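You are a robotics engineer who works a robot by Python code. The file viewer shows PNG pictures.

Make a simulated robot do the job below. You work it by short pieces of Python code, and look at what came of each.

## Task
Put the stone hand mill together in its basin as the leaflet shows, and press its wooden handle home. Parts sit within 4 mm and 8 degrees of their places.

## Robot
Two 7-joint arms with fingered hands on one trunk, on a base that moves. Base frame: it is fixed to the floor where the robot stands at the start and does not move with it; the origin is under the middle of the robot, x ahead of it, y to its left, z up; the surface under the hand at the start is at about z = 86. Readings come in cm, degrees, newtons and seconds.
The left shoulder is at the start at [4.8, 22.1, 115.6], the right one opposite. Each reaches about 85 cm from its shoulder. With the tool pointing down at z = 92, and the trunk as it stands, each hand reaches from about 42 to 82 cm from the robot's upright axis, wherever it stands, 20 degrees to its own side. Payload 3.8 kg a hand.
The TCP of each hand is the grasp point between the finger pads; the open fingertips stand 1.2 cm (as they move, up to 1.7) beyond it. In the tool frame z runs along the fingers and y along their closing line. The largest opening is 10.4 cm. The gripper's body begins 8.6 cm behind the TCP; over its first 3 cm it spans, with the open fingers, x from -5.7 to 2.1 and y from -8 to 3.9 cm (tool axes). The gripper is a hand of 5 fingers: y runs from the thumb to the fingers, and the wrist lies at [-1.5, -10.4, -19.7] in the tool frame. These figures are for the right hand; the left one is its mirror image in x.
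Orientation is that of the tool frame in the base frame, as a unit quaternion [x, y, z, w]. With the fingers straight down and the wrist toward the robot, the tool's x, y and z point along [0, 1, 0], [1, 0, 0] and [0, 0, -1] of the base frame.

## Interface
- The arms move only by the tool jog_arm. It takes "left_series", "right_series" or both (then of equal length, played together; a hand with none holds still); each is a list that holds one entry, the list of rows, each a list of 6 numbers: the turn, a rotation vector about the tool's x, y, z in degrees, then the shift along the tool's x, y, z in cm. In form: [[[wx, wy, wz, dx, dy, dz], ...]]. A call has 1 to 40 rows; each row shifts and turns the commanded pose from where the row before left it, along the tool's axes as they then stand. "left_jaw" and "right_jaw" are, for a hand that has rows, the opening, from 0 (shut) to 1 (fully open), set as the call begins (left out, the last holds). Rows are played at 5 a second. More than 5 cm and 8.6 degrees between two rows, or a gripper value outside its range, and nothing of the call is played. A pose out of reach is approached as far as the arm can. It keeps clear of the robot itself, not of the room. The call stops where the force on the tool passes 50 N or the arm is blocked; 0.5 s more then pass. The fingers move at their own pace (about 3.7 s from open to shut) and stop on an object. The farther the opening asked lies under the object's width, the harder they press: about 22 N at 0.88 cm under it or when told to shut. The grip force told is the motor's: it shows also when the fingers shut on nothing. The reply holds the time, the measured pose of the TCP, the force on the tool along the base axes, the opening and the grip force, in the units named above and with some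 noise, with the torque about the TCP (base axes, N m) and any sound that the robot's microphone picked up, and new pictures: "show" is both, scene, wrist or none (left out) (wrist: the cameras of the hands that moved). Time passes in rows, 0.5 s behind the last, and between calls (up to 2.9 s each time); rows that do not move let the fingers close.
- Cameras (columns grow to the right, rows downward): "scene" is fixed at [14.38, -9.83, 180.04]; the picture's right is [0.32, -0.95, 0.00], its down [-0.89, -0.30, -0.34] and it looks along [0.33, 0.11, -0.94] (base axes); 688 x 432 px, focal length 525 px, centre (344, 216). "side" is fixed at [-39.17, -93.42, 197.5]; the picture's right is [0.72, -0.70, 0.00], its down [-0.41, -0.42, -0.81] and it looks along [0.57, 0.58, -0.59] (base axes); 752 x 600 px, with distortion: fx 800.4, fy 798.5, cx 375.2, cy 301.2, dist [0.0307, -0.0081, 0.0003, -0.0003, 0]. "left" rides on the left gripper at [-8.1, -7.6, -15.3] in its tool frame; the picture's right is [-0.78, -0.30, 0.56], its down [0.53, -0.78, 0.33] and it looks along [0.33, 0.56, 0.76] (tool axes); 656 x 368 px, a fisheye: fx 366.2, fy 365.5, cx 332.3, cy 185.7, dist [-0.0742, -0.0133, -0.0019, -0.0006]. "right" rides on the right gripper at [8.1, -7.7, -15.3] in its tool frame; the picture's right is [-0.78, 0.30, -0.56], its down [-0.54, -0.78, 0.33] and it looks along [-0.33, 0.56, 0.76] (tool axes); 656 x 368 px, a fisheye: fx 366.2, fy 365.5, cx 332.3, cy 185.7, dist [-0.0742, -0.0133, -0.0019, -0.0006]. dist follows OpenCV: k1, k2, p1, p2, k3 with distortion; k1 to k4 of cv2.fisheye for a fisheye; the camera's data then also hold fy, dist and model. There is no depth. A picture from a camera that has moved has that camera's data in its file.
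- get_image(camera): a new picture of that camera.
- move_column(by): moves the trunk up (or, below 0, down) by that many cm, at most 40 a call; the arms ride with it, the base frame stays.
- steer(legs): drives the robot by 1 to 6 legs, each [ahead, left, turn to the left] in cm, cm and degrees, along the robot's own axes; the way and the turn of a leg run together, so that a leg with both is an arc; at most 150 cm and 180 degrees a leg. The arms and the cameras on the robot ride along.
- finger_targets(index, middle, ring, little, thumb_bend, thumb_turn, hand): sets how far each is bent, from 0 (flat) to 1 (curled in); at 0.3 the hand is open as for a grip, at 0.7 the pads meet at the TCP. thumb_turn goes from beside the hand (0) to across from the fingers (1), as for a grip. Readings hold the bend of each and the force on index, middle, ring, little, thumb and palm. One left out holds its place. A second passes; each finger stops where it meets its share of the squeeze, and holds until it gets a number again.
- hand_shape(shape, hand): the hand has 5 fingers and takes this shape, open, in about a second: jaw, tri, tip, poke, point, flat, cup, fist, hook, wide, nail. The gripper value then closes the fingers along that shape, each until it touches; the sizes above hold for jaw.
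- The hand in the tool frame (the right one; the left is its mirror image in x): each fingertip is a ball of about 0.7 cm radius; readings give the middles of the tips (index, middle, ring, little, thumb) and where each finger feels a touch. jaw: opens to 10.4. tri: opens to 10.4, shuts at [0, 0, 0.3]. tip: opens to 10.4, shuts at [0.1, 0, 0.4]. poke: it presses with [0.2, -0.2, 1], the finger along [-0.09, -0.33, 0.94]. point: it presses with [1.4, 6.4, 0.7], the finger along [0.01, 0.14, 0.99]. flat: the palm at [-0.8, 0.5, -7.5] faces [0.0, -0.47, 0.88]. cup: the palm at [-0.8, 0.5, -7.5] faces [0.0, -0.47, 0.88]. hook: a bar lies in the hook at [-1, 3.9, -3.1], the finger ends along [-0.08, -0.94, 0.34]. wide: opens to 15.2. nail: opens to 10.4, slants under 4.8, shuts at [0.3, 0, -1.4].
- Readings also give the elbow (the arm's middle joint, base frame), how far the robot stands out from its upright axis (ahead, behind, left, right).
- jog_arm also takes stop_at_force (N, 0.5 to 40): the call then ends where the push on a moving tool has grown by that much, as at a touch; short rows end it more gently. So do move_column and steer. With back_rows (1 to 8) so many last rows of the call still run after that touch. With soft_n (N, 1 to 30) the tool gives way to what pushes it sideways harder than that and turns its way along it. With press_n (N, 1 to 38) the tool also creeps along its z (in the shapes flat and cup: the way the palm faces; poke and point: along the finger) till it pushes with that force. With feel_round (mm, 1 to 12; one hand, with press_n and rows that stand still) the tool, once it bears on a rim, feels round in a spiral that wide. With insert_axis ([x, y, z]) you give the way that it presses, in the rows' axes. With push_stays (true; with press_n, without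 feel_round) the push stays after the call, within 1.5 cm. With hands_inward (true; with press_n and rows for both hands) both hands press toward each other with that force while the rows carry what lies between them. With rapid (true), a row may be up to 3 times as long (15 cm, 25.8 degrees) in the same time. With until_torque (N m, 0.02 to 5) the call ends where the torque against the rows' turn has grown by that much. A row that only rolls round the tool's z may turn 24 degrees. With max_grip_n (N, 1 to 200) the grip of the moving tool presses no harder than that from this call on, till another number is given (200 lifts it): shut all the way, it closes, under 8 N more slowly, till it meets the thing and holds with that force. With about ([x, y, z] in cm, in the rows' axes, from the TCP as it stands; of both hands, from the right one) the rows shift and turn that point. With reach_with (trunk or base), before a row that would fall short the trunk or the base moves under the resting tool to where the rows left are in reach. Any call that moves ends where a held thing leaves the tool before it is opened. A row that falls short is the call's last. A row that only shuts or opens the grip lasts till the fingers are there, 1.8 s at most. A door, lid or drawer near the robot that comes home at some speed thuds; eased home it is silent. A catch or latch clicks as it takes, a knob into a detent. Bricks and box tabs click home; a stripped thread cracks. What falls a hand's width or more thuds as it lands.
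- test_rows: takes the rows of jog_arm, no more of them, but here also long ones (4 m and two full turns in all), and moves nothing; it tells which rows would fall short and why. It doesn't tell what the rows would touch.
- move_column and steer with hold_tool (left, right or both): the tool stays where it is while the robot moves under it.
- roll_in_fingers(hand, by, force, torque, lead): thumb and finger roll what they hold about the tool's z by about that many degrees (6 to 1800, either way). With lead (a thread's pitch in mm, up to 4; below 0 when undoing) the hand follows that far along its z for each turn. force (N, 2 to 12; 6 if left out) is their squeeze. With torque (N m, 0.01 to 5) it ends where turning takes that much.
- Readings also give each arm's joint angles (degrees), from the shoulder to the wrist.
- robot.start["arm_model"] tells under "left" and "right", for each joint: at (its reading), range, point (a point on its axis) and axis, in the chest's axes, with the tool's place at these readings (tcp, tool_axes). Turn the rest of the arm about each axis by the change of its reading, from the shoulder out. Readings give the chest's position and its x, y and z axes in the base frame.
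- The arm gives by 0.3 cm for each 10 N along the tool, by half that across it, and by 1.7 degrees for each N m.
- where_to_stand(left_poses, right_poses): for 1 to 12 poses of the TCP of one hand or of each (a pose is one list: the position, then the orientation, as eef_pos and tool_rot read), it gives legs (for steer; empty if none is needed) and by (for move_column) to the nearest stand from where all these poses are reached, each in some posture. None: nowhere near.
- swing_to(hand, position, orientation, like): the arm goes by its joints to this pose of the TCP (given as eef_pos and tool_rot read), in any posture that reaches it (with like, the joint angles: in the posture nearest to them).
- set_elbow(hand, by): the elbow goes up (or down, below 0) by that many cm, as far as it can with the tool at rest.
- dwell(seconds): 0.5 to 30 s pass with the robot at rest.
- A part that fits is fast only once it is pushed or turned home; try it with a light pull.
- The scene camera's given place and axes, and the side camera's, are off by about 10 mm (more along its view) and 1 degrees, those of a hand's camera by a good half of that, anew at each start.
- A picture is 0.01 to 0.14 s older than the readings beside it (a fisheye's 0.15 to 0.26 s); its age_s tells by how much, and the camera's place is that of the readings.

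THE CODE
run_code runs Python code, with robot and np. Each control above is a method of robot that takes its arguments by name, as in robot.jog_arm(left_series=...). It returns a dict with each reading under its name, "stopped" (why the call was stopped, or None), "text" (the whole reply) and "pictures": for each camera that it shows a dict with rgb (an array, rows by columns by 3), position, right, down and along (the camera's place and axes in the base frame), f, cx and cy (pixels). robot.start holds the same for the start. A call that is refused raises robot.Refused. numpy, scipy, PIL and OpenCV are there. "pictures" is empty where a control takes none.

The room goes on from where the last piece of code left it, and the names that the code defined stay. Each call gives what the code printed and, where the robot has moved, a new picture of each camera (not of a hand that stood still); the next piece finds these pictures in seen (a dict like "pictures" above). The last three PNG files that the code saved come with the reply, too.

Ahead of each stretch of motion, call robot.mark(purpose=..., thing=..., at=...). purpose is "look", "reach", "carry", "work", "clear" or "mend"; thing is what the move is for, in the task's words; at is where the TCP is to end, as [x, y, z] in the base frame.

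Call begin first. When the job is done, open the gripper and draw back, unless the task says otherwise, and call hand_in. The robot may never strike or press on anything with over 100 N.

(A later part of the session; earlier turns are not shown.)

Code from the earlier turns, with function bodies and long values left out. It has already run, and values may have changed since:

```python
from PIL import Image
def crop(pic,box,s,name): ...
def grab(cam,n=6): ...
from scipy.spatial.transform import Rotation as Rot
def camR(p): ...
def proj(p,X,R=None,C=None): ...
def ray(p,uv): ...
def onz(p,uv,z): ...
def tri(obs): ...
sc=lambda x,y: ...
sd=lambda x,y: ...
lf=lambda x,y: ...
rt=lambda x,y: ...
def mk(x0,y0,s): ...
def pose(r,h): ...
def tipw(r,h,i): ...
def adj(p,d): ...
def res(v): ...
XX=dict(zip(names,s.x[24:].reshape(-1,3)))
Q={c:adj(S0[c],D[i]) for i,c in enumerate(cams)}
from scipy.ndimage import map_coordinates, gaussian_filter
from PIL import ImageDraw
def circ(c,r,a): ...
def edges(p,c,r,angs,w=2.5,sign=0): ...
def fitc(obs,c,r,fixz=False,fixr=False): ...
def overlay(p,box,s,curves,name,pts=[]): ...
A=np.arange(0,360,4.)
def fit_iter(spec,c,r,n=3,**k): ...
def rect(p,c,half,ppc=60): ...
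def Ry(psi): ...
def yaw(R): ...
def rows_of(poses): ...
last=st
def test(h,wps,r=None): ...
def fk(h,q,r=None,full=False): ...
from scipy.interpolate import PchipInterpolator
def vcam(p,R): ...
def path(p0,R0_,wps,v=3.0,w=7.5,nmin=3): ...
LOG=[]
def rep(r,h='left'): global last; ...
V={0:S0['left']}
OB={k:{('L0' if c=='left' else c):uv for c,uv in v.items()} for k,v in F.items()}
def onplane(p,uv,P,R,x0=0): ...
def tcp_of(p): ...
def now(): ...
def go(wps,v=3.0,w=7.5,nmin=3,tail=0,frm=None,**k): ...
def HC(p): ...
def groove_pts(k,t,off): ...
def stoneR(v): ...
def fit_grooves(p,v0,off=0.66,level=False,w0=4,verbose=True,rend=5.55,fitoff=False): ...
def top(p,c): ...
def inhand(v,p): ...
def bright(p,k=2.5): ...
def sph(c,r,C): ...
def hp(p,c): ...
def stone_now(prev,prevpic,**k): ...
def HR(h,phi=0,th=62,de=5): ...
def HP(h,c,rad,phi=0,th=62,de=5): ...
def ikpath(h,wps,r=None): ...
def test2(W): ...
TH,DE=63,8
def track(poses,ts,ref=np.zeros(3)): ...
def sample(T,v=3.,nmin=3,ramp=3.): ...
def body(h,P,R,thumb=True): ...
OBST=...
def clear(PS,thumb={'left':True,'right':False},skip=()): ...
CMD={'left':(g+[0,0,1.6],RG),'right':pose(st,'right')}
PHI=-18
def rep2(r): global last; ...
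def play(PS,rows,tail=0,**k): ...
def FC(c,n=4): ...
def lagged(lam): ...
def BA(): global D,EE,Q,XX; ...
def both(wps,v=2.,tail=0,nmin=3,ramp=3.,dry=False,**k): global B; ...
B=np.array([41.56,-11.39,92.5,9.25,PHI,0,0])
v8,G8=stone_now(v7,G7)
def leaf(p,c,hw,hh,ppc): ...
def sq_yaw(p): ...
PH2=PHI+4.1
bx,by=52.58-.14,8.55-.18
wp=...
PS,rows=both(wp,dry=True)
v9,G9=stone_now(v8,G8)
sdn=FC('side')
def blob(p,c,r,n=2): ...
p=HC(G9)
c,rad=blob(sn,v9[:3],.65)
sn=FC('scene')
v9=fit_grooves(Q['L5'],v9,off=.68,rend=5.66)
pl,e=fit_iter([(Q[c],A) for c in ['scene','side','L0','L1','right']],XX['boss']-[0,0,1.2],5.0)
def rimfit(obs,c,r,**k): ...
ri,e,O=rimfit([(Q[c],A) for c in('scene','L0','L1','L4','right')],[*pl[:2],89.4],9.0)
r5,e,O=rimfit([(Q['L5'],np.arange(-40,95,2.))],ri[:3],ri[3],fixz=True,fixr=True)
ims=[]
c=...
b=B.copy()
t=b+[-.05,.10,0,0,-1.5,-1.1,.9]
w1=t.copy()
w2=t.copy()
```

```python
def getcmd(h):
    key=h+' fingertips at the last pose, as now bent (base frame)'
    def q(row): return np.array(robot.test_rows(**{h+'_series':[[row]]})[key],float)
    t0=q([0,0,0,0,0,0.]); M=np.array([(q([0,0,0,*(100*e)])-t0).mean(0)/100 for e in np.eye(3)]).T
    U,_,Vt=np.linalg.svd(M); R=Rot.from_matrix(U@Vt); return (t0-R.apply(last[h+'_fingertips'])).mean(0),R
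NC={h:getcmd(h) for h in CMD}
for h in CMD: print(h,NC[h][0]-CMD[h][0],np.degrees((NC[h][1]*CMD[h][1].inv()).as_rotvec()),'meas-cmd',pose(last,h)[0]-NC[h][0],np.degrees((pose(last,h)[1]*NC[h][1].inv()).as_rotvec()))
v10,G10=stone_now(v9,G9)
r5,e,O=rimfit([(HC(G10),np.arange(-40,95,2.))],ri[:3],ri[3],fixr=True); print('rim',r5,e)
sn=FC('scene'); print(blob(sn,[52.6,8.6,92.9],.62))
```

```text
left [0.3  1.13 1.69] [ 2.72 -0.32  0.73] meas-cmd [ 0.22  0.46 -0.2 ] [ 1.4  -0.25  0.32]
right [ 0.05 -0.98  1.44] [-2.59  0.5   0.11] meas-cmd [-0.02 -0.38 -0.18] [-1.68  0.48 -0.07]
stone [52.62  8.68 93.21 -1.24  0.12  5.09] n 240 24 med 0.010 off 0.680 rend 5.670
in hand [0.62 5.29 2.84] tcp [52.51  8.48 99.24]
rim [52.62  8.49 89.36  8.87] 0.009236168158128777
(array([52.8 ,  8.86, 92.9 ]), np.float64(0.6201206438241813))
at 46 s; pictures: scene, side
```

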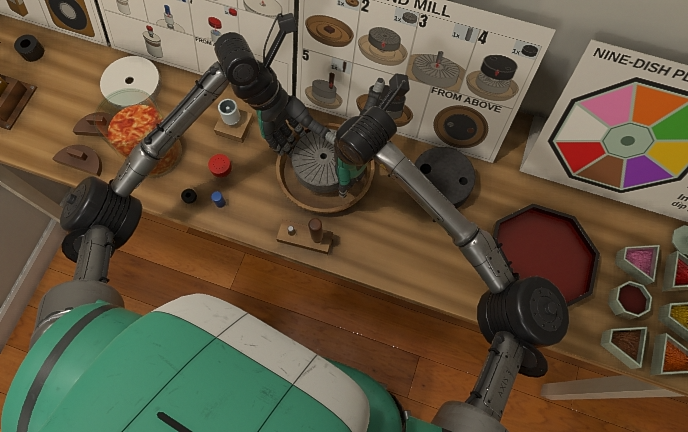

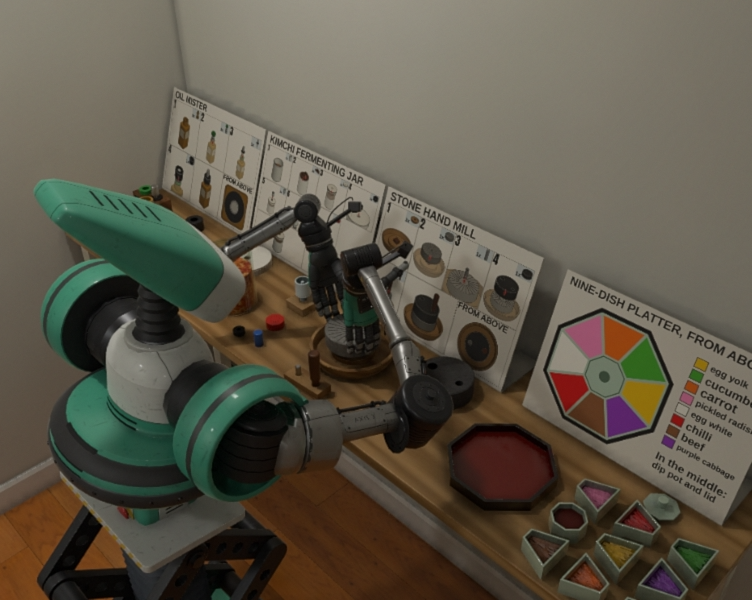

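```python
CMD=dict(NC); PIV=np.array([52.7,8.78,90.5]); PHc=B[4]
def rigid(wps,v=1.,tail=2,nmin=3,ramp=2.,dry=False,**k):
    """wps: cumulative (dx,dy,dz,squeeze,dphi,rx,ry) about the stone's middle"""
    global PIV,PHc
    Y=np.array([[0]*7]+[list(w)+[0]*(7-len(w)) for w in wps],float); d=np.diff(Y,axis=0)
    t=np.r_[0,np.cumsum(np.linalg.norm(d*[1,1,1,1.5,.12,.15,.15],axis=1)+1e-3)]; f=PchipInterpolator(t/t[-1],Y); C0=dict(CMD)
    def F_(h):
        o=Rot.from_euler('z',PHc,degrees=True).apply([0,1 if h=='left' else -1,0])
        def G_(s):
            y=f(s); Tl=Rot.from_rotvec(np.radians([y[5],y[6],y[4]])); return PIV+y[:3]+Tl.apply(C0[h][0]-o*y[3]-PIV),Tl*C0[h][1]
        return G_
    PS,rows=sample({h:F_(h) for h in('left','right')},v,nmin,ramp)
    if dry: return PS,rows
    r=play(PS,rows,tail,**k); PIV=PIV+Y[-1,:3]; PHc+=Y[-1,4]; return r
def look(prev,pic):
    v,G=stone_now(prev,pic); r5,e,O=rimfit([(HC(G),np.arange(-40,85,2.))],ri[:3],ri[3],fixr=True,fixz=True); print('rim',r5,e,'stone-rim',v[:2]-r5[:2]); return v,G
r=rigid([(-.08,-.18,-.1,.6,-.8,1.1,0)])
v11,G11=look(v10,G10)
```

```text
t 47.4 stopped None chest [0.76, 0.14, 116.1]
  left [52.48  8.19 99.3 ] dev [ 0.4   1.02 -0.02] [ 2.49 -0.64  0.87] F [3.96, 16.94, 0.88] ff [10.3, 5.7, 4.6, 0.0, 0.1, 0.0]
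     tips [[-1.11, 9.09, -1.96], [1.14, 10.16, -1.43], [3.21, 9.17, -1.67], [4.6, 7.7, -3.72], [-0.18, -4.84, 0.41]] touch [[-1.16, 8.84, -1.62], [1.04, 10.0, -1.05], [3.1, 8.89, -1.24], None, None] elbow [27.83, 36.94, 104.61] q [66.5, 34.3, -41.8, 92.4, 78.8, -102.7, 119.6]
  right [53.13  8.8  98.9 ] dev [ 0.07 -0.59 -0.18] [-1.99  0.45 -0.25] F [-1.64, -12.38, 0.87] ff [8.4, 1.9, 3.7, 0.0, 0.1, 0.1]
     tips [[1.03, 9.1, -1.85], [-1.15, 10.45, -1.66], [-3.17, 9.43, -1.9], [-5.44, 7.72, -3.83], [10.8, -4.55, -8.92]] touch [[0.79, 8.95, -1.61], [-1.08, 10.15, -1.14], [-3.07, 9.12, -1.52], None, None] elbow [32.36, -28.86, 107.31] q [77.9, 18.7, -63.6, 94.4, -112.4, 88.0, -8.1]
stone [52.71  8.61 93.18  1.56  0.04  4.99] n 240 24 med 0.009 off 0.680 rend 5.670
in hand [0.56 5.29 2.84] tcp [52.5   8.17 99.19]
rim [52.74  8.65 89.26  8.87] 0.006355878324427522 stone-rim [-0.03 -0.04]
at 47 s; pictures: scene, left, side
```

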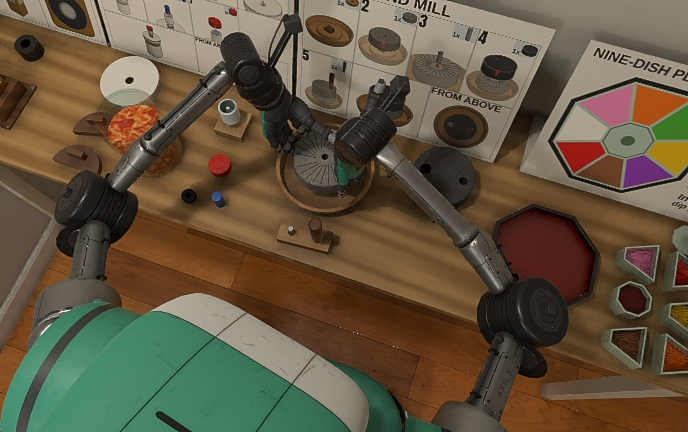

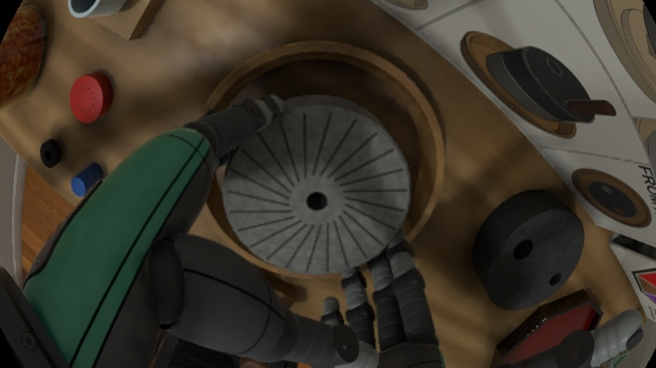

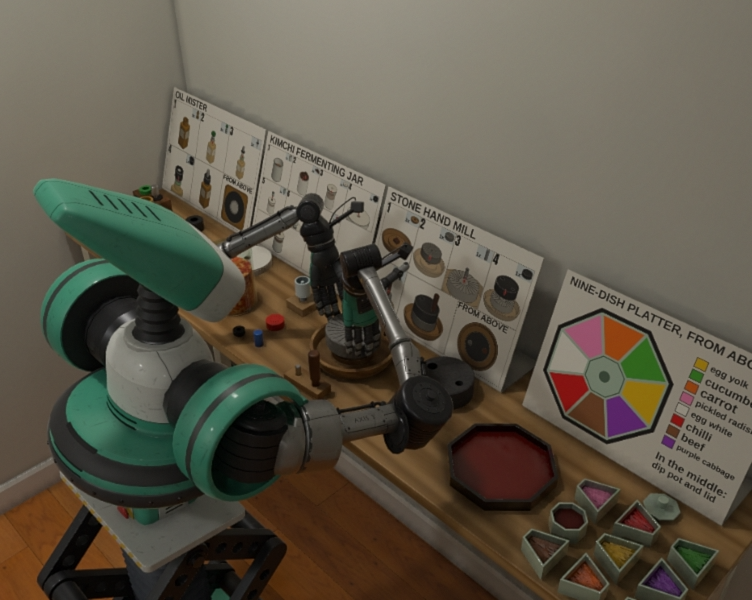

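```python
robot.mark(purpose='work',thing='lower stone, twisted onto the square boss',at=(CMD['left'][0]-[0,0,1.2]).tolist())
PIV=np.array([52.62,8.40,90.5])
r=rigid([(.08,.22,.05,0,-3,-1,0),(.08,.22,.05,0,-15.5,-1,0)],v=.1,nmin=9)
v12,G12=look(v11,G11)
```

```text
t 53.4 stopped None chest [0.89, -0.04, 116.28]
  left [52.39  8.51 99.23] dev [ 0.52  0.78 -0.16] [ 2.06 -1.16  0.62] F [9.64, 16.01, -1.06] ff [9.7, 0.7, 7.3, 0.0, 0.0, 0.1]
     tips [[-1.2, 8.97, -1.74], [1.1, 10.07, -1.54], [3.38, 8.88, -1.39], [4.6, 7.7, -3.72], [-0.21, -5.06, 0.36]] touch [[-1.19, 8.72, -1.36], [1.0, 9.79, -0.98], [3.18, 8.63, -0.94], None, None] elbow [28.5, 36.32, 106.43] q [71.5, 32.9, -46.5, 83.3, 84.2, -103.8, 101.1]
  right [53.17  9.1  98.67] dev [-0.24 -0.51 -0.44] [-1.89  1.2  -0.16] F [-8.38, -14.83, -3.09] ff [10.0, 0.2, 7.6, 0.0, 0.0, 0.1]
     tips [[0.98, 9.32, -2.13], [-1.11, 10.62, -1.96], [-3.19, 9.54, -2.11], [-5.44, 7.72, -3.83], [10.72, -4.68, -9.0]] touch [[0.87, 8.85, -1.87], None, [-3.0, 9.35, -1.73], None, None] elbow [32.34, -27.32, 107.59] q [78.5, 15.8, -65.6, 95.9, -118.7, 91.4, 10.6]
stone [ 52.3    8.45  93.06   1.    -0.43 -10.57] n 239 23 med 0.009 off 0.680 rend 5.670
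in hand [0.57 5.16 3.21] tcp [52.2   8.55 99.17]
rim [52.42  8.55 89.26  8.87] 0.00851693274065024 stone-rim [-0.12 -0.1 ]
at 53 s; pictures: scene, right, left, side
```

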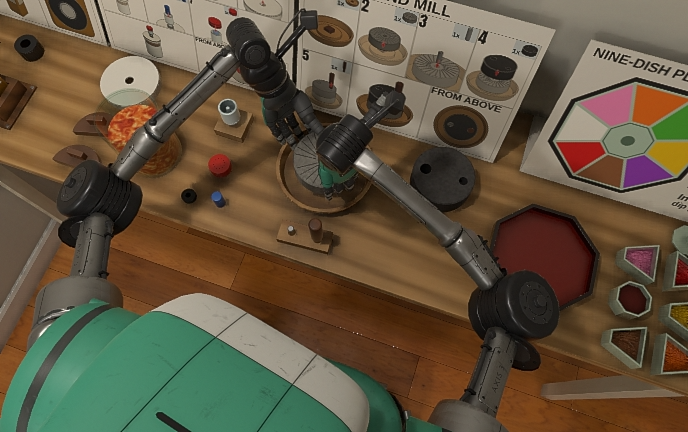

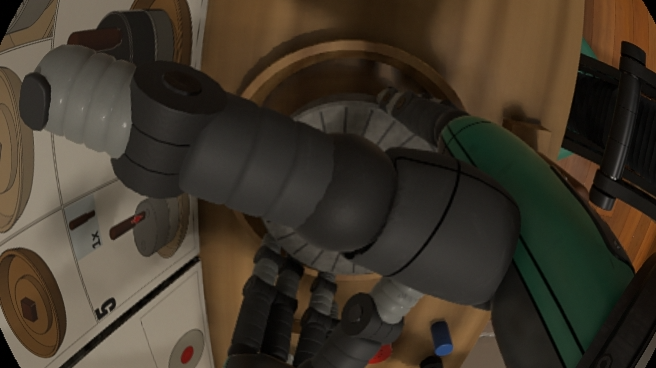

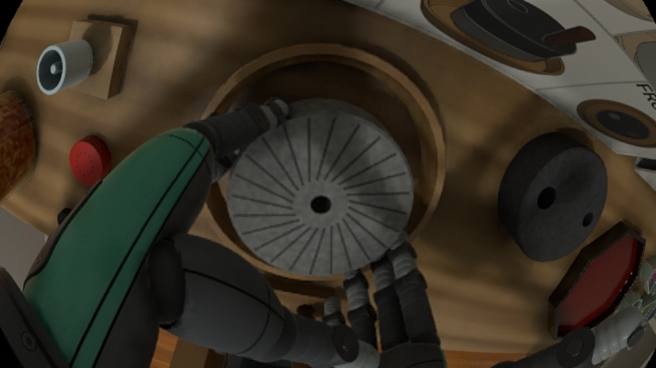

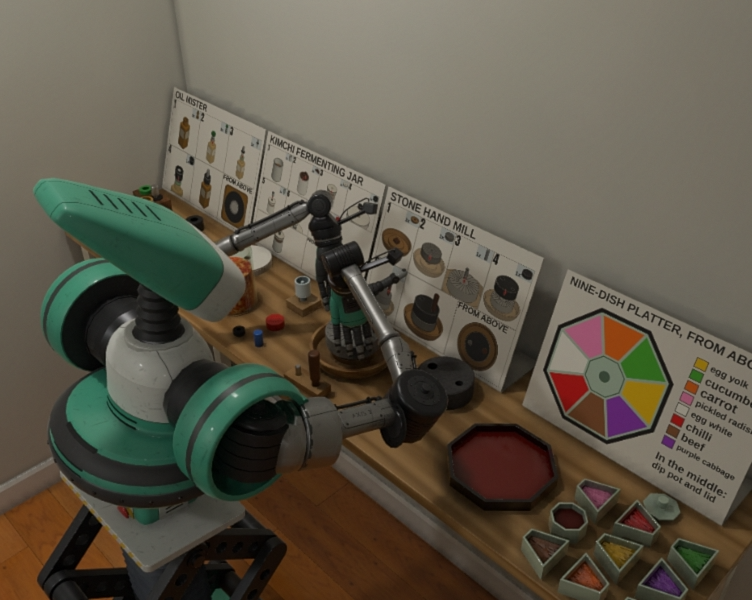

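```python
sn=FC('scene'); print('rim scene now',rimfit([(sn,np.arange(100,230,2.))],ri[:3],ri[3],fixr=True,fixz=True)[:2],'start',rimfit([(Q['scene'],np.arange(100,230,2.))],ri[:3],ri[3],fixr=True,fixz=True)[:2])
for G in(G9,G11,G12): print(blob(HC(G),XX['feed'],1.05)[0]-XX['feed'],rimfit([(HC(G),np.arange(-60,85,2.))],ri[:3],ri[3],fixr=True)[:2])
r=rigid([(.13,.08,-.3,0,0,-.5,0)],v=.5)
v13,G13=look(v12,G12)
```

```text
rim scene now (array([52.54,  8.54, 89.26,  8.87]), np.float64(0.014605251246246453)) start (array([52.58,  8.59, 89.26,  8.87]), np.float64(0.023742588607865045))
[0.04 0.02 0.  ] (array([52.65,  8.6 , 89.19,  8.87]), np.float64(0.0095972478770463))
[0.17 0.16 0.  ] (array([52.74,  8.65, 89.19,  8.87]), np.float64(0.00790821602900138))
[-0.19 -0.06  0.  ] (array([52.41,  8.55, 89.27,  8.87]), np.float64(0.009604985265953658))
t 54.9 stopped None chest [0.78, -0.02, 116.29]
  left [52.46  8.69 99.  ] dev [ 0.46  0.81 -0.1 ] [ 2.37 -1.27  0.57] F [8.86, 15.18, 2.51] ff [9.5, 0.0, 7.7, 0.0, 0.0, 0.0]
     tips [[-1.15, 8.84, -1.72], [1.11, 10.28, -1.56], [3.41, 8.71, -1.31], [4.6, 7.7, -3.72], [-0.2, -5.01, 0.4]] touch [[-1.23, 8.76, -1.32], None, [3.16, 8.57, -1.01], None, None] elbow [28.61, 36.02, 106.04] q [71.2, 33.0, -46.5, 83.0, 84.1, -103.5, 100.5]
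  right [53.12  8.92 98.56] dev [-0.42 -0.84 -0.24] [-2.47  1.45 -0.42] F [-10.24, -16.39, 0.43] ff [7.1, 5.2, 7.4, 0.1, 0.1, 0.1]
     tips [[0.98, 9.21, -1.91], [-1.07, 10.3, -1.62], [-3.23, 9.23, -1.92], [-5.44, 7.72, -3.83], [10.72, -4.68, -9.0]] touch [[0.88, 8.83, -1.71], [-1.08, 9.97, -1.2], [-3.03, 9.0, -1.43], None, None] elbow [32.76, -27.33, 107.8] q [78.9, 15.2, -66.1, 95.2, -118.9, 92.1, 10.8]
stone [ 52.49   8.3   93.03   0.77  -0.36 -10.74] n 240 24 med 0.009 off 0.680 rend 5.670
in hand [0.59 5.07 3.24] tcp [52.42  8.46 99.08]
rim [52.61  8.39 89.26  8.87] 0.010108741137397459 stone-rim [-0.12 -0.09]
at 55 s; pictures: scene, side
```

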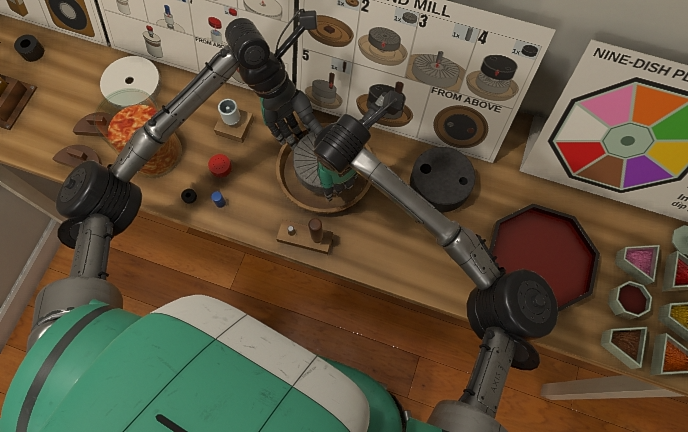

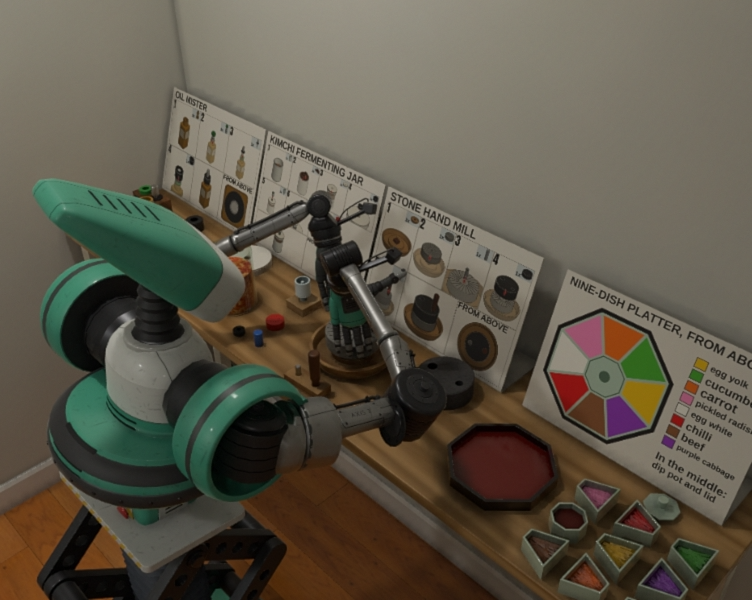

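```python
def cop(r,c):
    Ft=np.zeros(3); M=np.zeros(3)
    for h in('left','right'):
        f=np.array(r.get(h+'_mean force',r[h+'_ft_force'])); Ft+=f; M+=np.array(r[h+'_wrist_torque'])*100+np.cross(np.array(r[h+'_eef_pos'])-c,f)
    N=Ft[2]+10.3; return Ft,M,np.array([-M[1],M[0]])/max(N,1)
for r_,v in zip(LOG[-6:],(v8,v9,v10,v11,v12,v13)): print(r_['clock'],*cop(r_,v[:3]-[0,0,3.6]))
for G,v in((G9,v9),(G10,v10),(G11,v11),(G12,v12),(G13,v13)):
    p=HC(G); v=fit_grooves(p,v,off=.68,rend=5.66,verbose=False); a=np.r_[np.arange(-75,90,2.),np.arange(165,200,2.)]+(v[5]-5)
    rr=rimfit([(p,a)],ri[:3],ri[3],fixr=True); b=v[:3]-stoneR(v).apply([0,0,3.6]); print(b-rr[0][:3],v[3:],rr[1])
sdn=FC('side'); crop(bright(sdn,2),(300,300,410,390),12,'a.png')
```

```text
40.1 [ -0.51   0.1  -10.38] [ 0.34  0.25 -1.09] [-0.25  0.34]
44.4 [  0.23   0.3  -10.17] [-5.33 -0.69  1.22] [ 0.69 -5.33]
45.9 [-1.1  0.1 -3.2] [ -9.39 -10.51  -4.09] [ 1.48 -1.32]
47.4 [2.32 4.56 1.75] [-18.47   7.05  -1.14] [-0.58 -1.53]
53.4 [ 1.26  1.18 -4.15] [-1.92  7.79 -1.59] [-1.27 -0.31]
54.9 [-1.38 -1.21  2.94] [-2.38  2.12 -9.88] [-0.16 -0.18]
[ 0.07 -0.08  0.74] [ 1.17 -0.93  5.88] 0.013374315863829978
[0.01 0.12 0.27] [-1.25  0.12  5.08] 0.013007574866345628
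[-0.    0.05  0.38] [1.58 0.04 4.97] 0.013490212178848715
[-0.07 -0.04  0.21] [  0.99  -0.46 -10.59] 0.011952207009016114
[-0.08 -0.04  0.16] [  0.8   -0.33 -10.76] 0.008844549388987488
at 55 s; pictures: a.png
```

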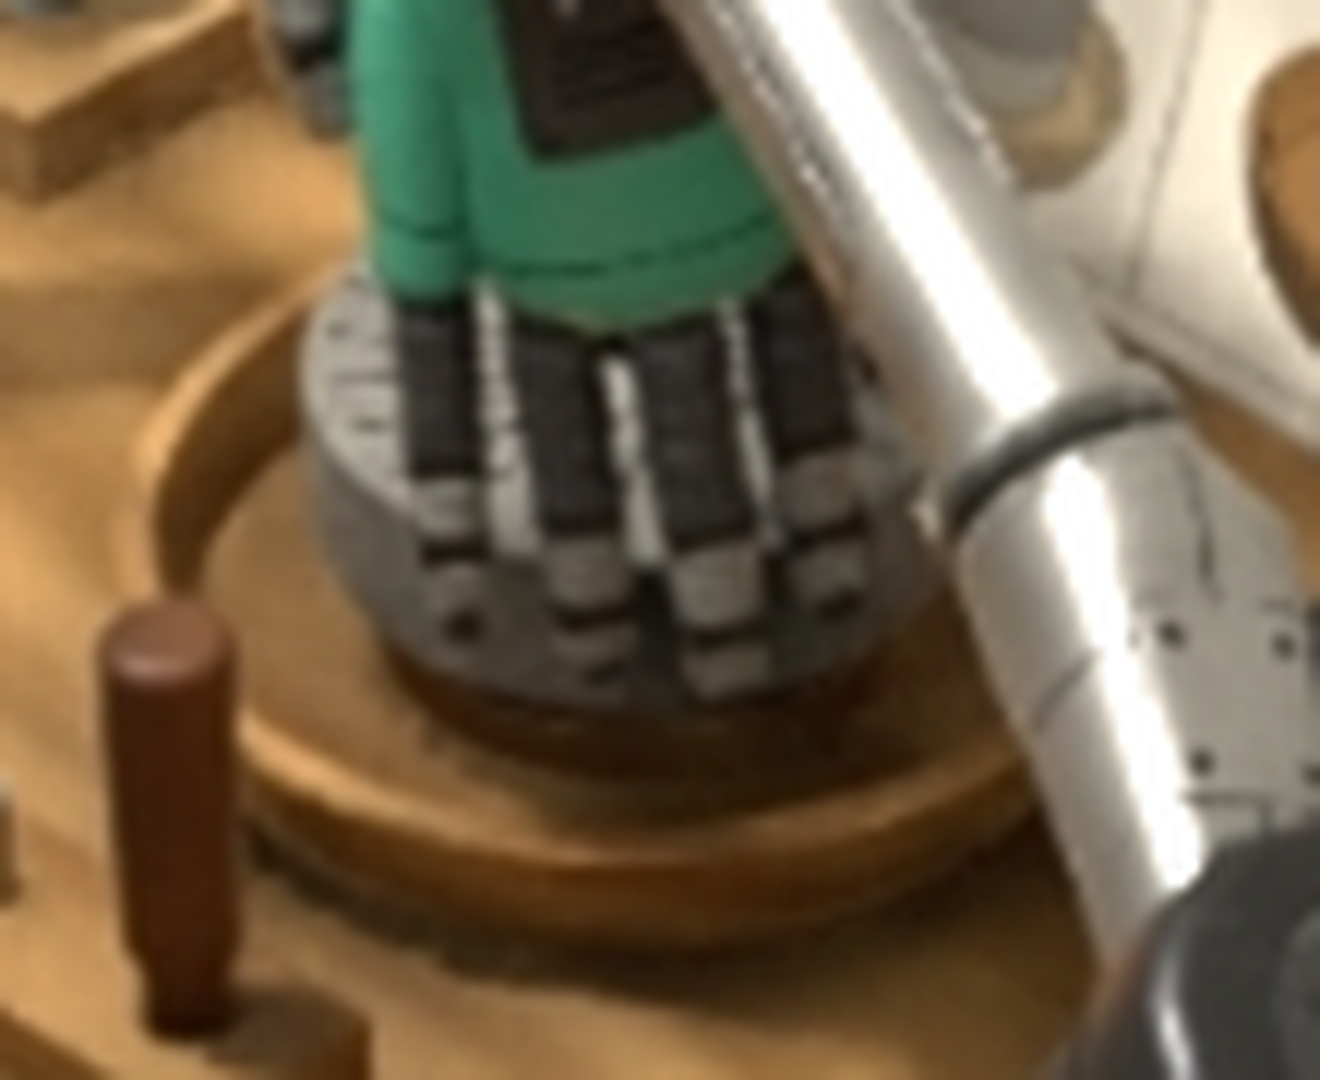

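```python
def look(prev,pic):
    v,G=stone_now(prev,pic,verbose=False); a=np.r_[np.arange(-75,90,2.),np.arange(165,200,2.)]+(v[5]-5)
    rr=rimfit([(HC(G),a)],ri[:3],ri[3],fixr=True); b=v[:3]-stoneR(v).apply([0,0,3.6]); print('bottom-rim',b-rr[0][:3],v[3:],'rim',rr[0][:3],'%.3f'%rr[1],'F,M,cop',*cop(last,b)); return v,G
r=rigid([(.02,0,.08,0,-6,0,0)],v=.5)
v14,G14=look(v13,G13)
```

```text
t 56.4 stopped None chest [0.89, -0.08, 116.2]
  left [52.44  8.72 98.95] dev [ 0.5   0.74 -0.23] [ 2.29 -1.48  0.71] F [10.57, 15.44, -1.49] ff [8.8, 2.6, 7.2, 0.1, 0.1, 0.0]
     tips [[-1.17, 9.01, -1.67], [1.02, 10.15, -1.43], [3.41, 8.71, -1.31], [4.6, 7.7, -3.72], [-0.2, -5.01, 0.4]] touch [[-1.25, 8.7, -1.36], [0.93, 9.78, -0.92], [3.2, 8.63, -1.04], None, None] elbow [29.33, 35.9, 107.08] q [74.1, 32.0, -49.5, 79.2, 86.2, -104.3, 93.9]
  right [53.35  9.06 98.6 ] dev [-0.31 -0.62 -0.28] [-2.21  1.6   0.17] F [-11.47, -16.74, -0.84] ff [9.3, 2.0, 8.4, 0.0, 0.1, 0.0]
     tips [[0.98, 9.3, -2.02], [-1.07, 10.44, -1.81], [-3.2, 9.28, -1.98], [-5.44, 7.72, -3.83], [10.72, -4.68, -9.0]] touch [[0.9, 8.85, -1.83], [-1.15, 10.22, -1.33], [-2.93, 9.12, -1.58], None, None] elbow [32.56, -26.33, 107.61] q [79.1, 13.9, -66.5, 95.2, -120.9, 93.6, 17.2]
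in hand [0.53 5.14 3.2 ] tcp [52.43  8.63 99.09]
bottom-rim [-0.08 -0.03  0.05] [  0.74  -0.01 -15.84] rim [52.63  8.56 89.35] 0.013 F,M,cop [-0.9  -1.3  -2.33] [ 7.81 -4.06 -0.02] [0.51 0.98]
at 56 s; pictures: scene, right, left, side
```

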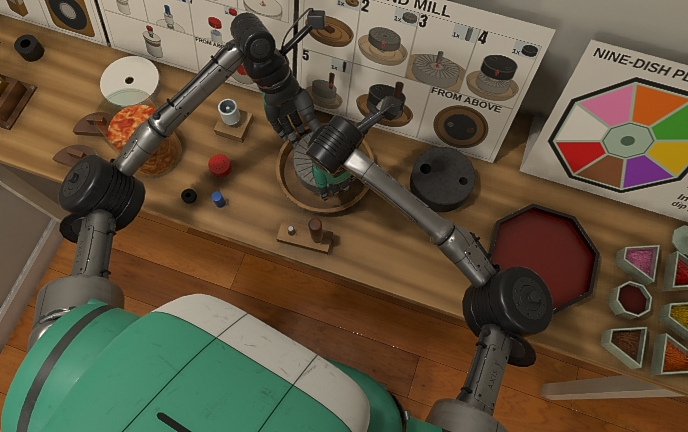

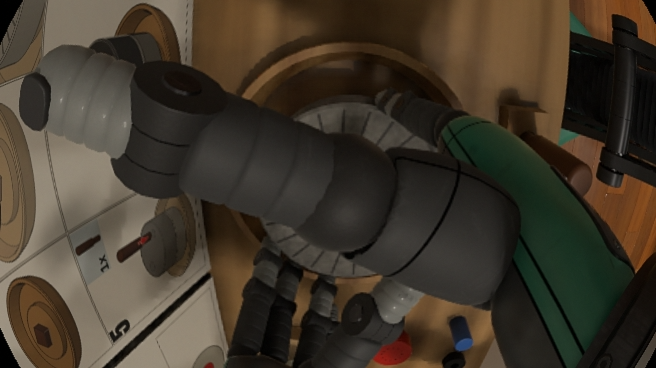

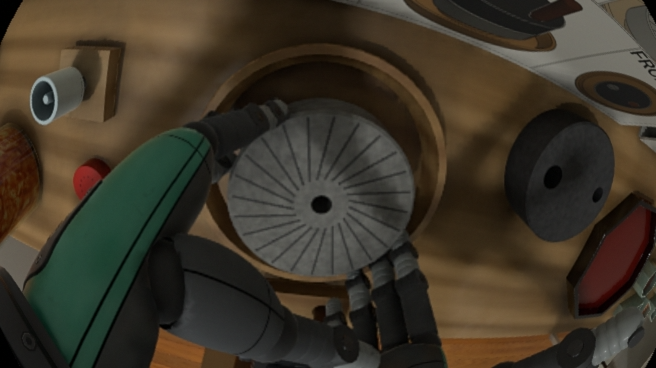

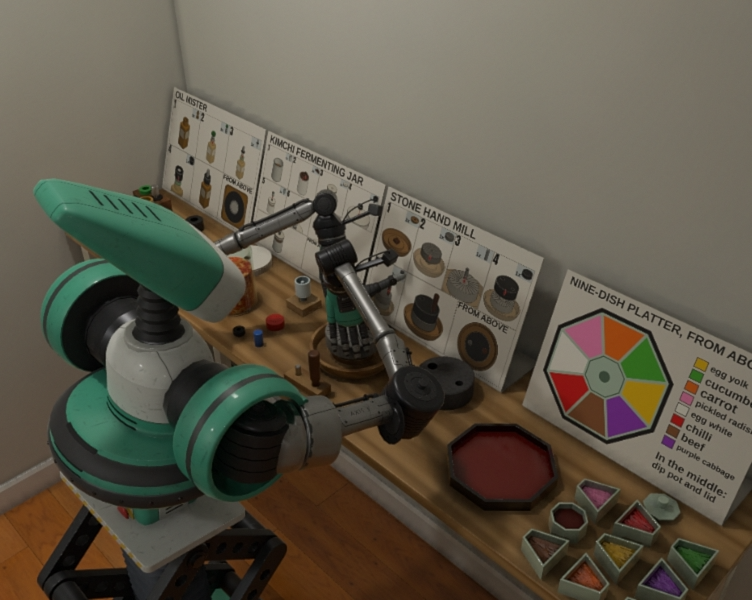

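```python
r=rigid([(-.04,-.06,-.2,0,-9.8,-.3,0),(-.04,-.06,-.5,0,-9.8,-.3,0)],v=.5,nmin=6)
v15,G15=look(v14,G14)
```

```text
t 58.5 stopped None chest [0.92, -0.02, 116.09]
  left [52.41  8.76 98.42] dev [ 0.61  0.63 -0.26] [ 1.79 -1.17  0.63] F [12.51, 13.47, -4.86] ff [10.3, 0.5, 7.6, 0.0, 0.0, 0.0]
     tips [[-1.23, 9.14, -1.81], [1.08, 10.26, -1.58], [3.46, 8.79, -1.46], [4.6, 7.7, -3.72], [-0.29, -4.96, 0.42]] touch [[-1.13, 8.73, -1.45], [1.0, 9.95, -0.98], [3.37, 8.65, -1.02], None, None] elbow [30.19, 34.63, 108.71] q [78.2, 29.9, -54.6, 72.2, 89.3, -105.3, 82.2]
  right [53.44  8.97 97.91] dev [-0.34 -0.54 -0.47] [-1.91  1.72 -0.01] F [-12.5, -13.06, -5.57] ff [8.5, 3.7, 6.5, 0.0, 0.0, 0.0]
     tips [[1.13, 9.31, -2.02], [-1.07, 10.44, -1.81], [-3.24, 9.46, -2.13], [-5.44, 7.72, -3.83], [10.72, -4.68, -9.0]] touch [[0.88, 8.88, -1.83], [-1.07, 10.24, -1.38], [-2.96, 9.27, -1.67], None, None] elbow [32.77, -25.04, 107.57] q [79.0, 11.3, -67.9, 94.6, -124.8, 96.1, 28.3]
in hand [0.51 5.33 3.2 ] tcp [52.37  8.71 98.38]
bottom-rim [-0.07  0.01 -0.72] [ -0.4   -0.77 -24.96] rim [52.6   8.49 89.26] 0.008 F,M,cop [  0.01   0.41 -10.43] [-8.61  0.95  0.12] [-0.95 -8.61]
at 58 s; pictures: scene, right, left, side
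```

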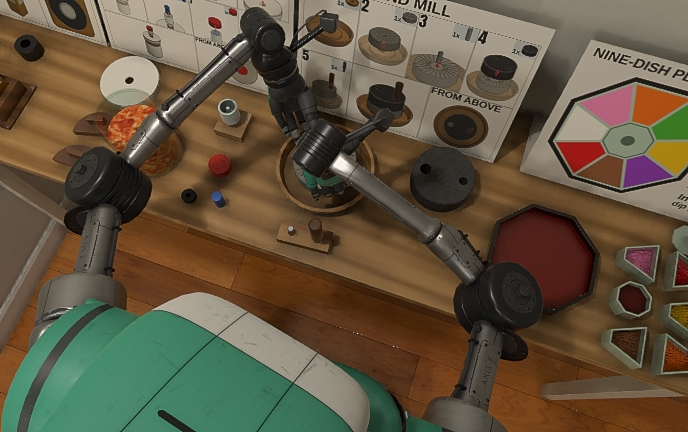

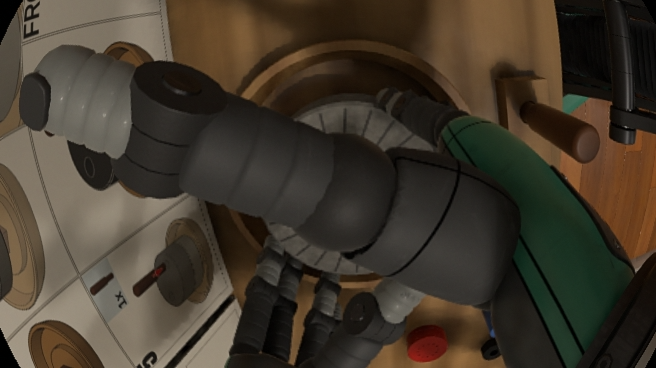

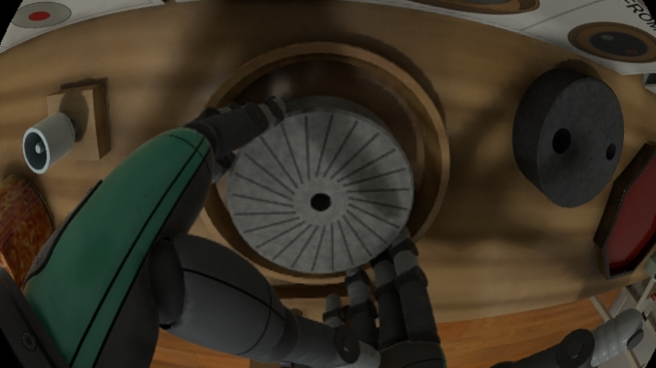

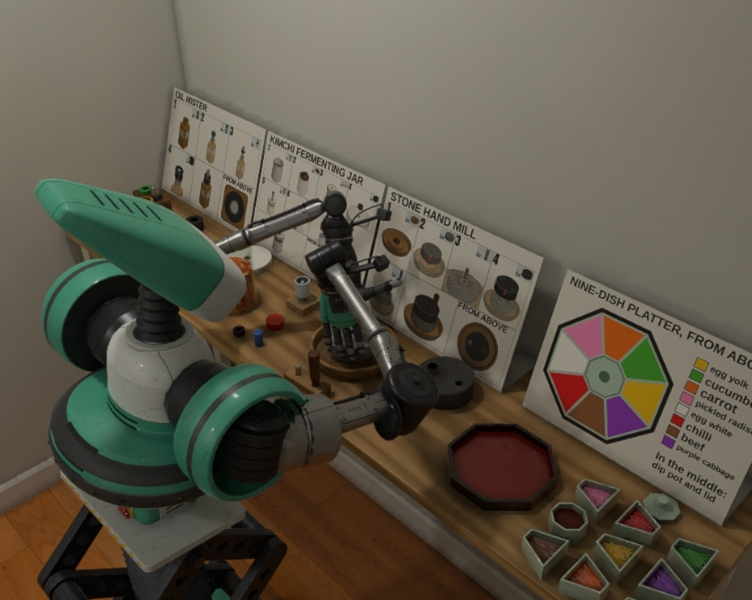

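```python
robot.mark(purpose='carry',thing='lower stone',at=(CMD['left'][0]-[0,0,.8]).tolist())
r=rigid([(.03,0,-.8,0,-.5,.2,.4)],v=.4)
v16,G16=look(v15,G15)
```

```text
t 60.2 stopped None chest [0.83, 0.08, 116.07]
  left [52.48  8.9  97.89] dev [0.6 0.8 0. ] [ 2.21 -1.87  0.45] F [13.1, 14.18, 1.1] ff [9.3, 3.2, 6.7, 0.1, 0.1, 0.0]
     tips [[-1.25, 8.96, -1.65], [1.13, 10.15, -1.37], [3.47, 8.81, -1.37], [4.6, 7.7, -3.72], [-0.16, -4.98, 0.47]] touch [[-1.07, 8.68, -1.39], [0.99, 9.79, -0.88], [3.35, 8.61, -1.04], None, None] elbow [30.38, 34.53, 108.42] q [78.0, 29.5, -55.1, 71.6, 88.4, -105.0, 81.2]
  right [53.36  8.77 97.33] dev [-0.52 -0.7  -0.24] [-2.34  2.05  0.38] F [-12.67, -14.67, 0.64] ff [6.3, 6.1, 7.0, 0.0, 0.0, 0.1]
     tips [[1.16, 9.03, -1.8], [-1.05, 10.15, -1.53], [-3.22, 9.27, -1.77], [-5.44, 7.72, -3.83], [10.72, -4.68, -9.0]] touch [[0.87, 8.82, -1.52], [-1.02, 9.96, -1.21], [-2.97, 8.99, -1.49], None, None] elbow [32.93, -25.36, 107.44] q [78.6, 11.3, -68.1, 94.1, -124.6, 95.9, 28.2]
in hand [0.48 5.15 3.17] tcp [52.44  8.78 97.71]
bottom-rim [-0.02  0.08 -1.14] [  0.12   0.08 -25.41] rim [52.58  8.54 89.19] 0.013 F,M,cop [ 0.43 -0.49  1.74] [-3.99  1.89 17.36] [-0.16 -0.33]
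at 60 s; pictures: scene, right, left, side
```

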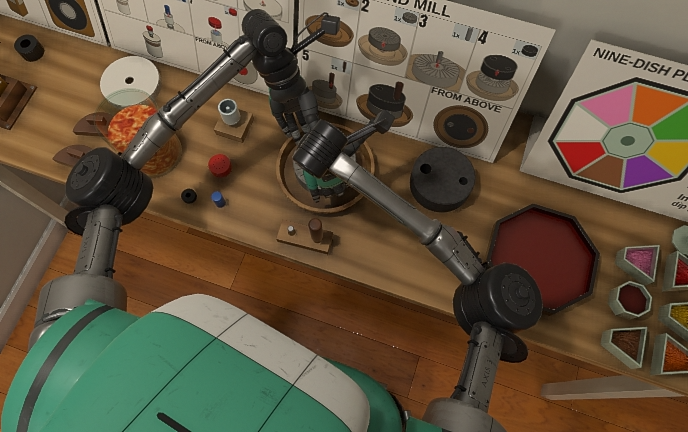

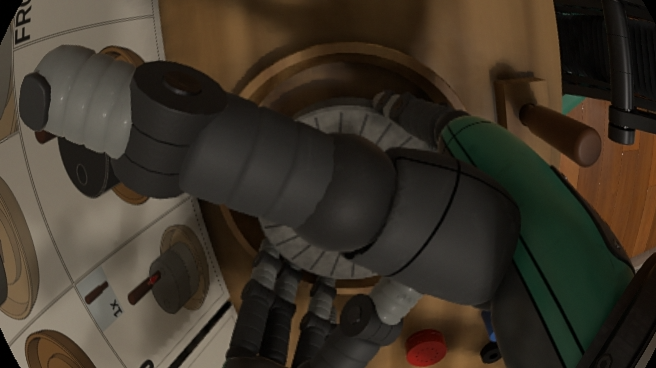

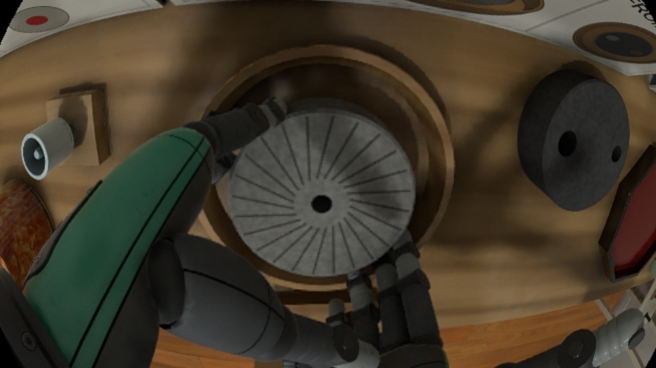

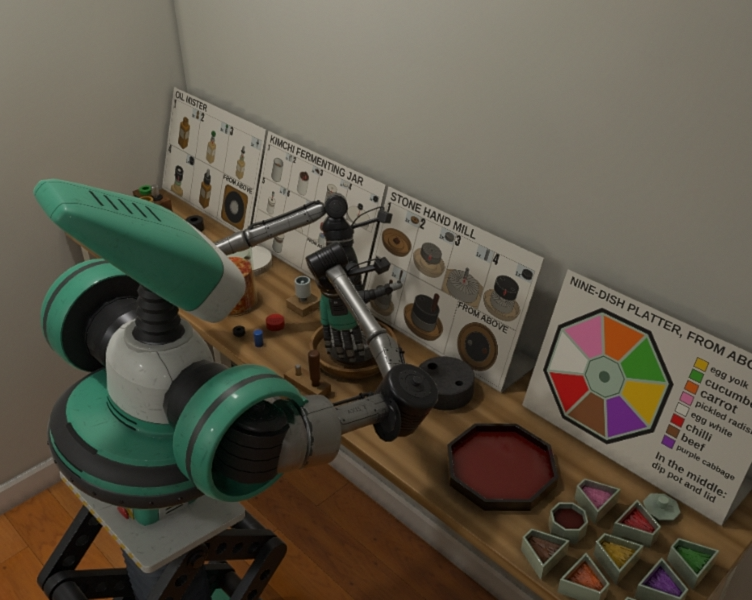

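```python
OBST['lower']=([52.6,8.6],6,91.8); OBST['basin']=([52.6,8.6],9.6,89.3); OBST['upper']=([57.6,-13.55],6,90.7); OBST['handle']=([38.63,5.12],1.2,96.3)
up,e=fit_iter([(Q[c],A) for c in('scene','right','L1','L4','L5')],[57.6,-13.55,90.55],5.95); print('upper',up,e)
PU=-10; PP=-12
def outw(h): return Rot.from_euler('z',PHc,degrees=True).apply([0,1 if h=='left' else -1,0])
def off(h,o,z): return CMD[h][0]+o*outw(h)+[0,0,z],CMD[h][1]
waitR=HP('right',[up[0],up[1],94],9,PU,TH,DE); midR=HP('right',[57,-5,97.5],9,-25,TH,DE)
overPin=(np.array([38.4,11.0,96.]),Ry(PP))
T={'left':track([CMD['left'],off('left',2.3,.1),off('left',3,4.5),overPin],[0,.2,.4,1]),
   'right':track([CMD['right'],off('right',2.3,.1),off('right',2.8,4.5),midR,waitR],[0,.2,.4,.72,1])}
PS,rows=sample(T,v=3.); print(len(rows['left']),clear({h:PS[h][4:] for h in PS},thumb={'left':True,'right':False}))
print(robot.test_rows(left_series=[rows['left']],right_series=[rows['right']])['text'])
```

```text
upper [ 57.61 -13.54  90.47   6.  ] 0.026009280476809504
28 {'l-handle': (5.7, 21), 'l-lower': (-0.1, 0), 'l-basin': (-0.6, 0), 'l-leaflet': (5.4, 3), 'r-handle': (2.9, 2), 'r-upper': (3.6, 24), 'r-lower': (-0.3, 0), 'r-basin': (-0.6, 0), 'r-platter': (5.7, 24), 'hands': (1.0, 0)}
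every row is in reach
left fingertips at the last pose, as now bent (base frame): [[46.9, 7.9, 97.7], [48.5, 9.9, 97.4], [47.7, 12.4, 97.3], [46.8, 13.8, 99.7], [33.4, 11.8, 95.6]]
right fingertips at the last pose, as now bent (base frame): [[58.1, -22.4, 95.5], [56.1, -22.4, 94.1], [53.9, -21.7, 94.8], [51.3, -22.5, 96.7], [65.3, -23.9, 112.1]]
at 60 s; pictures: scene, side
```

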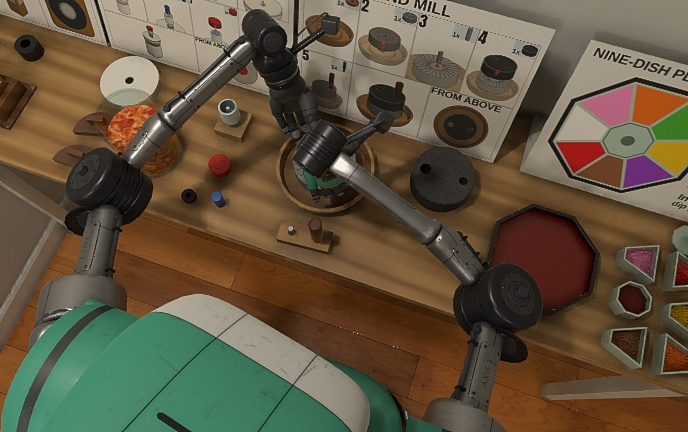

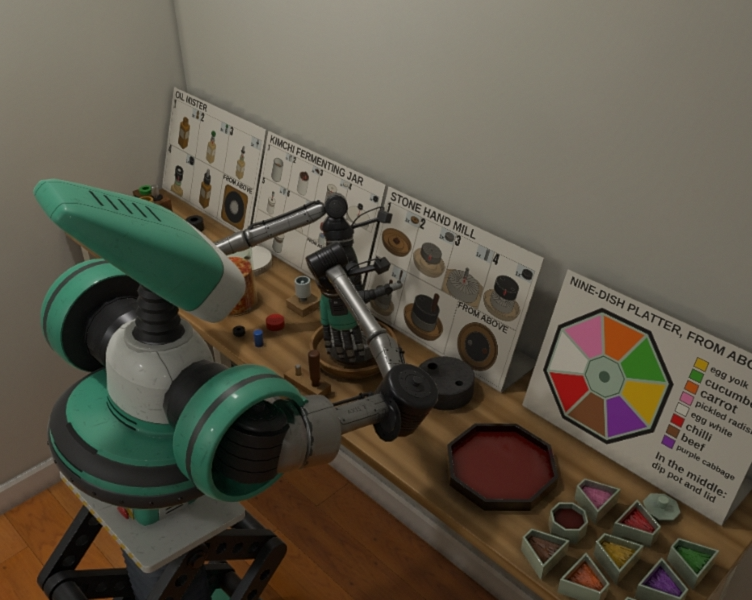

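```python
T={'left':track([CMD['left'],off('left',2.5,.3),off('left',3.2,4.8),overPin],[0,.14,.32,1]),
   'right':track([CMD['right'],off('right',2.5,.3),off('right',3.,4.8),midR,waitR],[0,.14,.32,.68,1])}
PS,rows=sample(T,v=3.); n=len(rows['left']); cl=clear({h:PS[h][int(n*.35):] for h in PS}); print(n,cl)
if min(v[0] for v in cl.values())>.8:
    robot.mark(purpose='reach',thing='pin',at=[38.24,10.11,90.0])
    r=play(PS,rows)
    r=rep2(robot.hand_shape(shape='tip',hand='left'))
    V[6]=grab('left'); sn=FC('scene'); sdn=FC('side')
    crop(bright(V[6],1.8),(180,0,540,368),4,'a.png'); crop(bright(sdn,1.8),(280,290,420,410),9,'b.png')
```

```text
25 {'l-handle': (5.7, 14), 'l-lower': (2.7, 0), 'l-basin': (4.1, 0), 'l-leaflet': (5.4, 0), 'r-handle': (3.0, 0), 'r-upper': (3.6, 17), 'r-lower': (2.2, 0), 'r-basin': (3.9, 0), 'r-platter': (5.7, 17), 'hands': (3.8, 0)}
t 65.7 stopped None chest [0.84, 0.08, 116.07]
  left [38.58 10.95 95.93] dev [ 0.18 -0.05 -0.07] [-0.14  0.18  0.07] F [0.3, -0.8, 0.4] ff [0.1, 0.0, 0.0, 0.1, 0.0, 0.0]
     tips [[-1.11, 7.84, -0.81], [1.13, 10.15, -1.37], [3.32, 7.86, -0.6], [4.6, 7.7, -3.72], [-0.36, -4.99, 0.3]] touch None elbow [21.0, 45.83, 110.73] q [76.3, 60.4, -69.3, 143.9, 51.3, -85.5, 67.9]
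  right [ 57.02 -16.44 102.5 ] dev [-0.   -0.01  0.01] [ 0.   -0.28 -0.06] F [-0.2, 0.4, -0.6] ff [0.0, 0.1, 0.1, 0.0, 0.0, 0.0]
     tips [[0.84, 8.19, -1.04], [-1.05, 10.15, -1.53], [-3.1, 9.16, -1.69], [-5.44, 7.72, -3.83], [10.72, -4.68, -9.0]] touch None elbow [23.92, -43.03, 108.18] q [70.8, 50.0, -46.0, 94.1, -93.6, 89.1, -45.3]
t 66.6 stopped None chest [0.83, 0.08, 116.07]
  left [38.59 11.   95.92] dev [ 0.19  0.   -0.08] [-0.14  0.18  0.07] F [-0.1, -0.3, 0.0] ff [0.1, 0.1, 0.0, 0.1, 0.0, 0.0]
     tips [[0.02, 5.72, 0.29], [0.91, -0.34, -4.45], [2.54, -0.81, -4.92], [3.56, -0.89, -5.38], [-0.13, -5.99, 0.11]] touch None elbow [20.98, 46.38, 110.57] q [76.2, 60.5, -69.3, 143.9, 51.3, -85.4, 67.8]
  right [ 57.01 -16.4  102.51] dev [-0.01  0.03  0.02] [ 0.   -0.28 -0.06] F [0.3, 1.3, -0.4] ff [0.0, 0.0, 0.0, 0.0, 0.1, 0.0]
     tips [[0.84, 8.19, -1.04], [-1.05, 10.15, -1.53], [-3.1, 9.16, -1.69], [-5.44, 7.72, -3.83], [10.72, -4.68, -9.0]] touch None elbow [23.92, -43.03, 108.18] q [70.8, 50.0, -46.0, 94.1, -93.6, 89.1, -45.2]
at 67 s; pictures: scene, right, left, side, a.png, b.png
```

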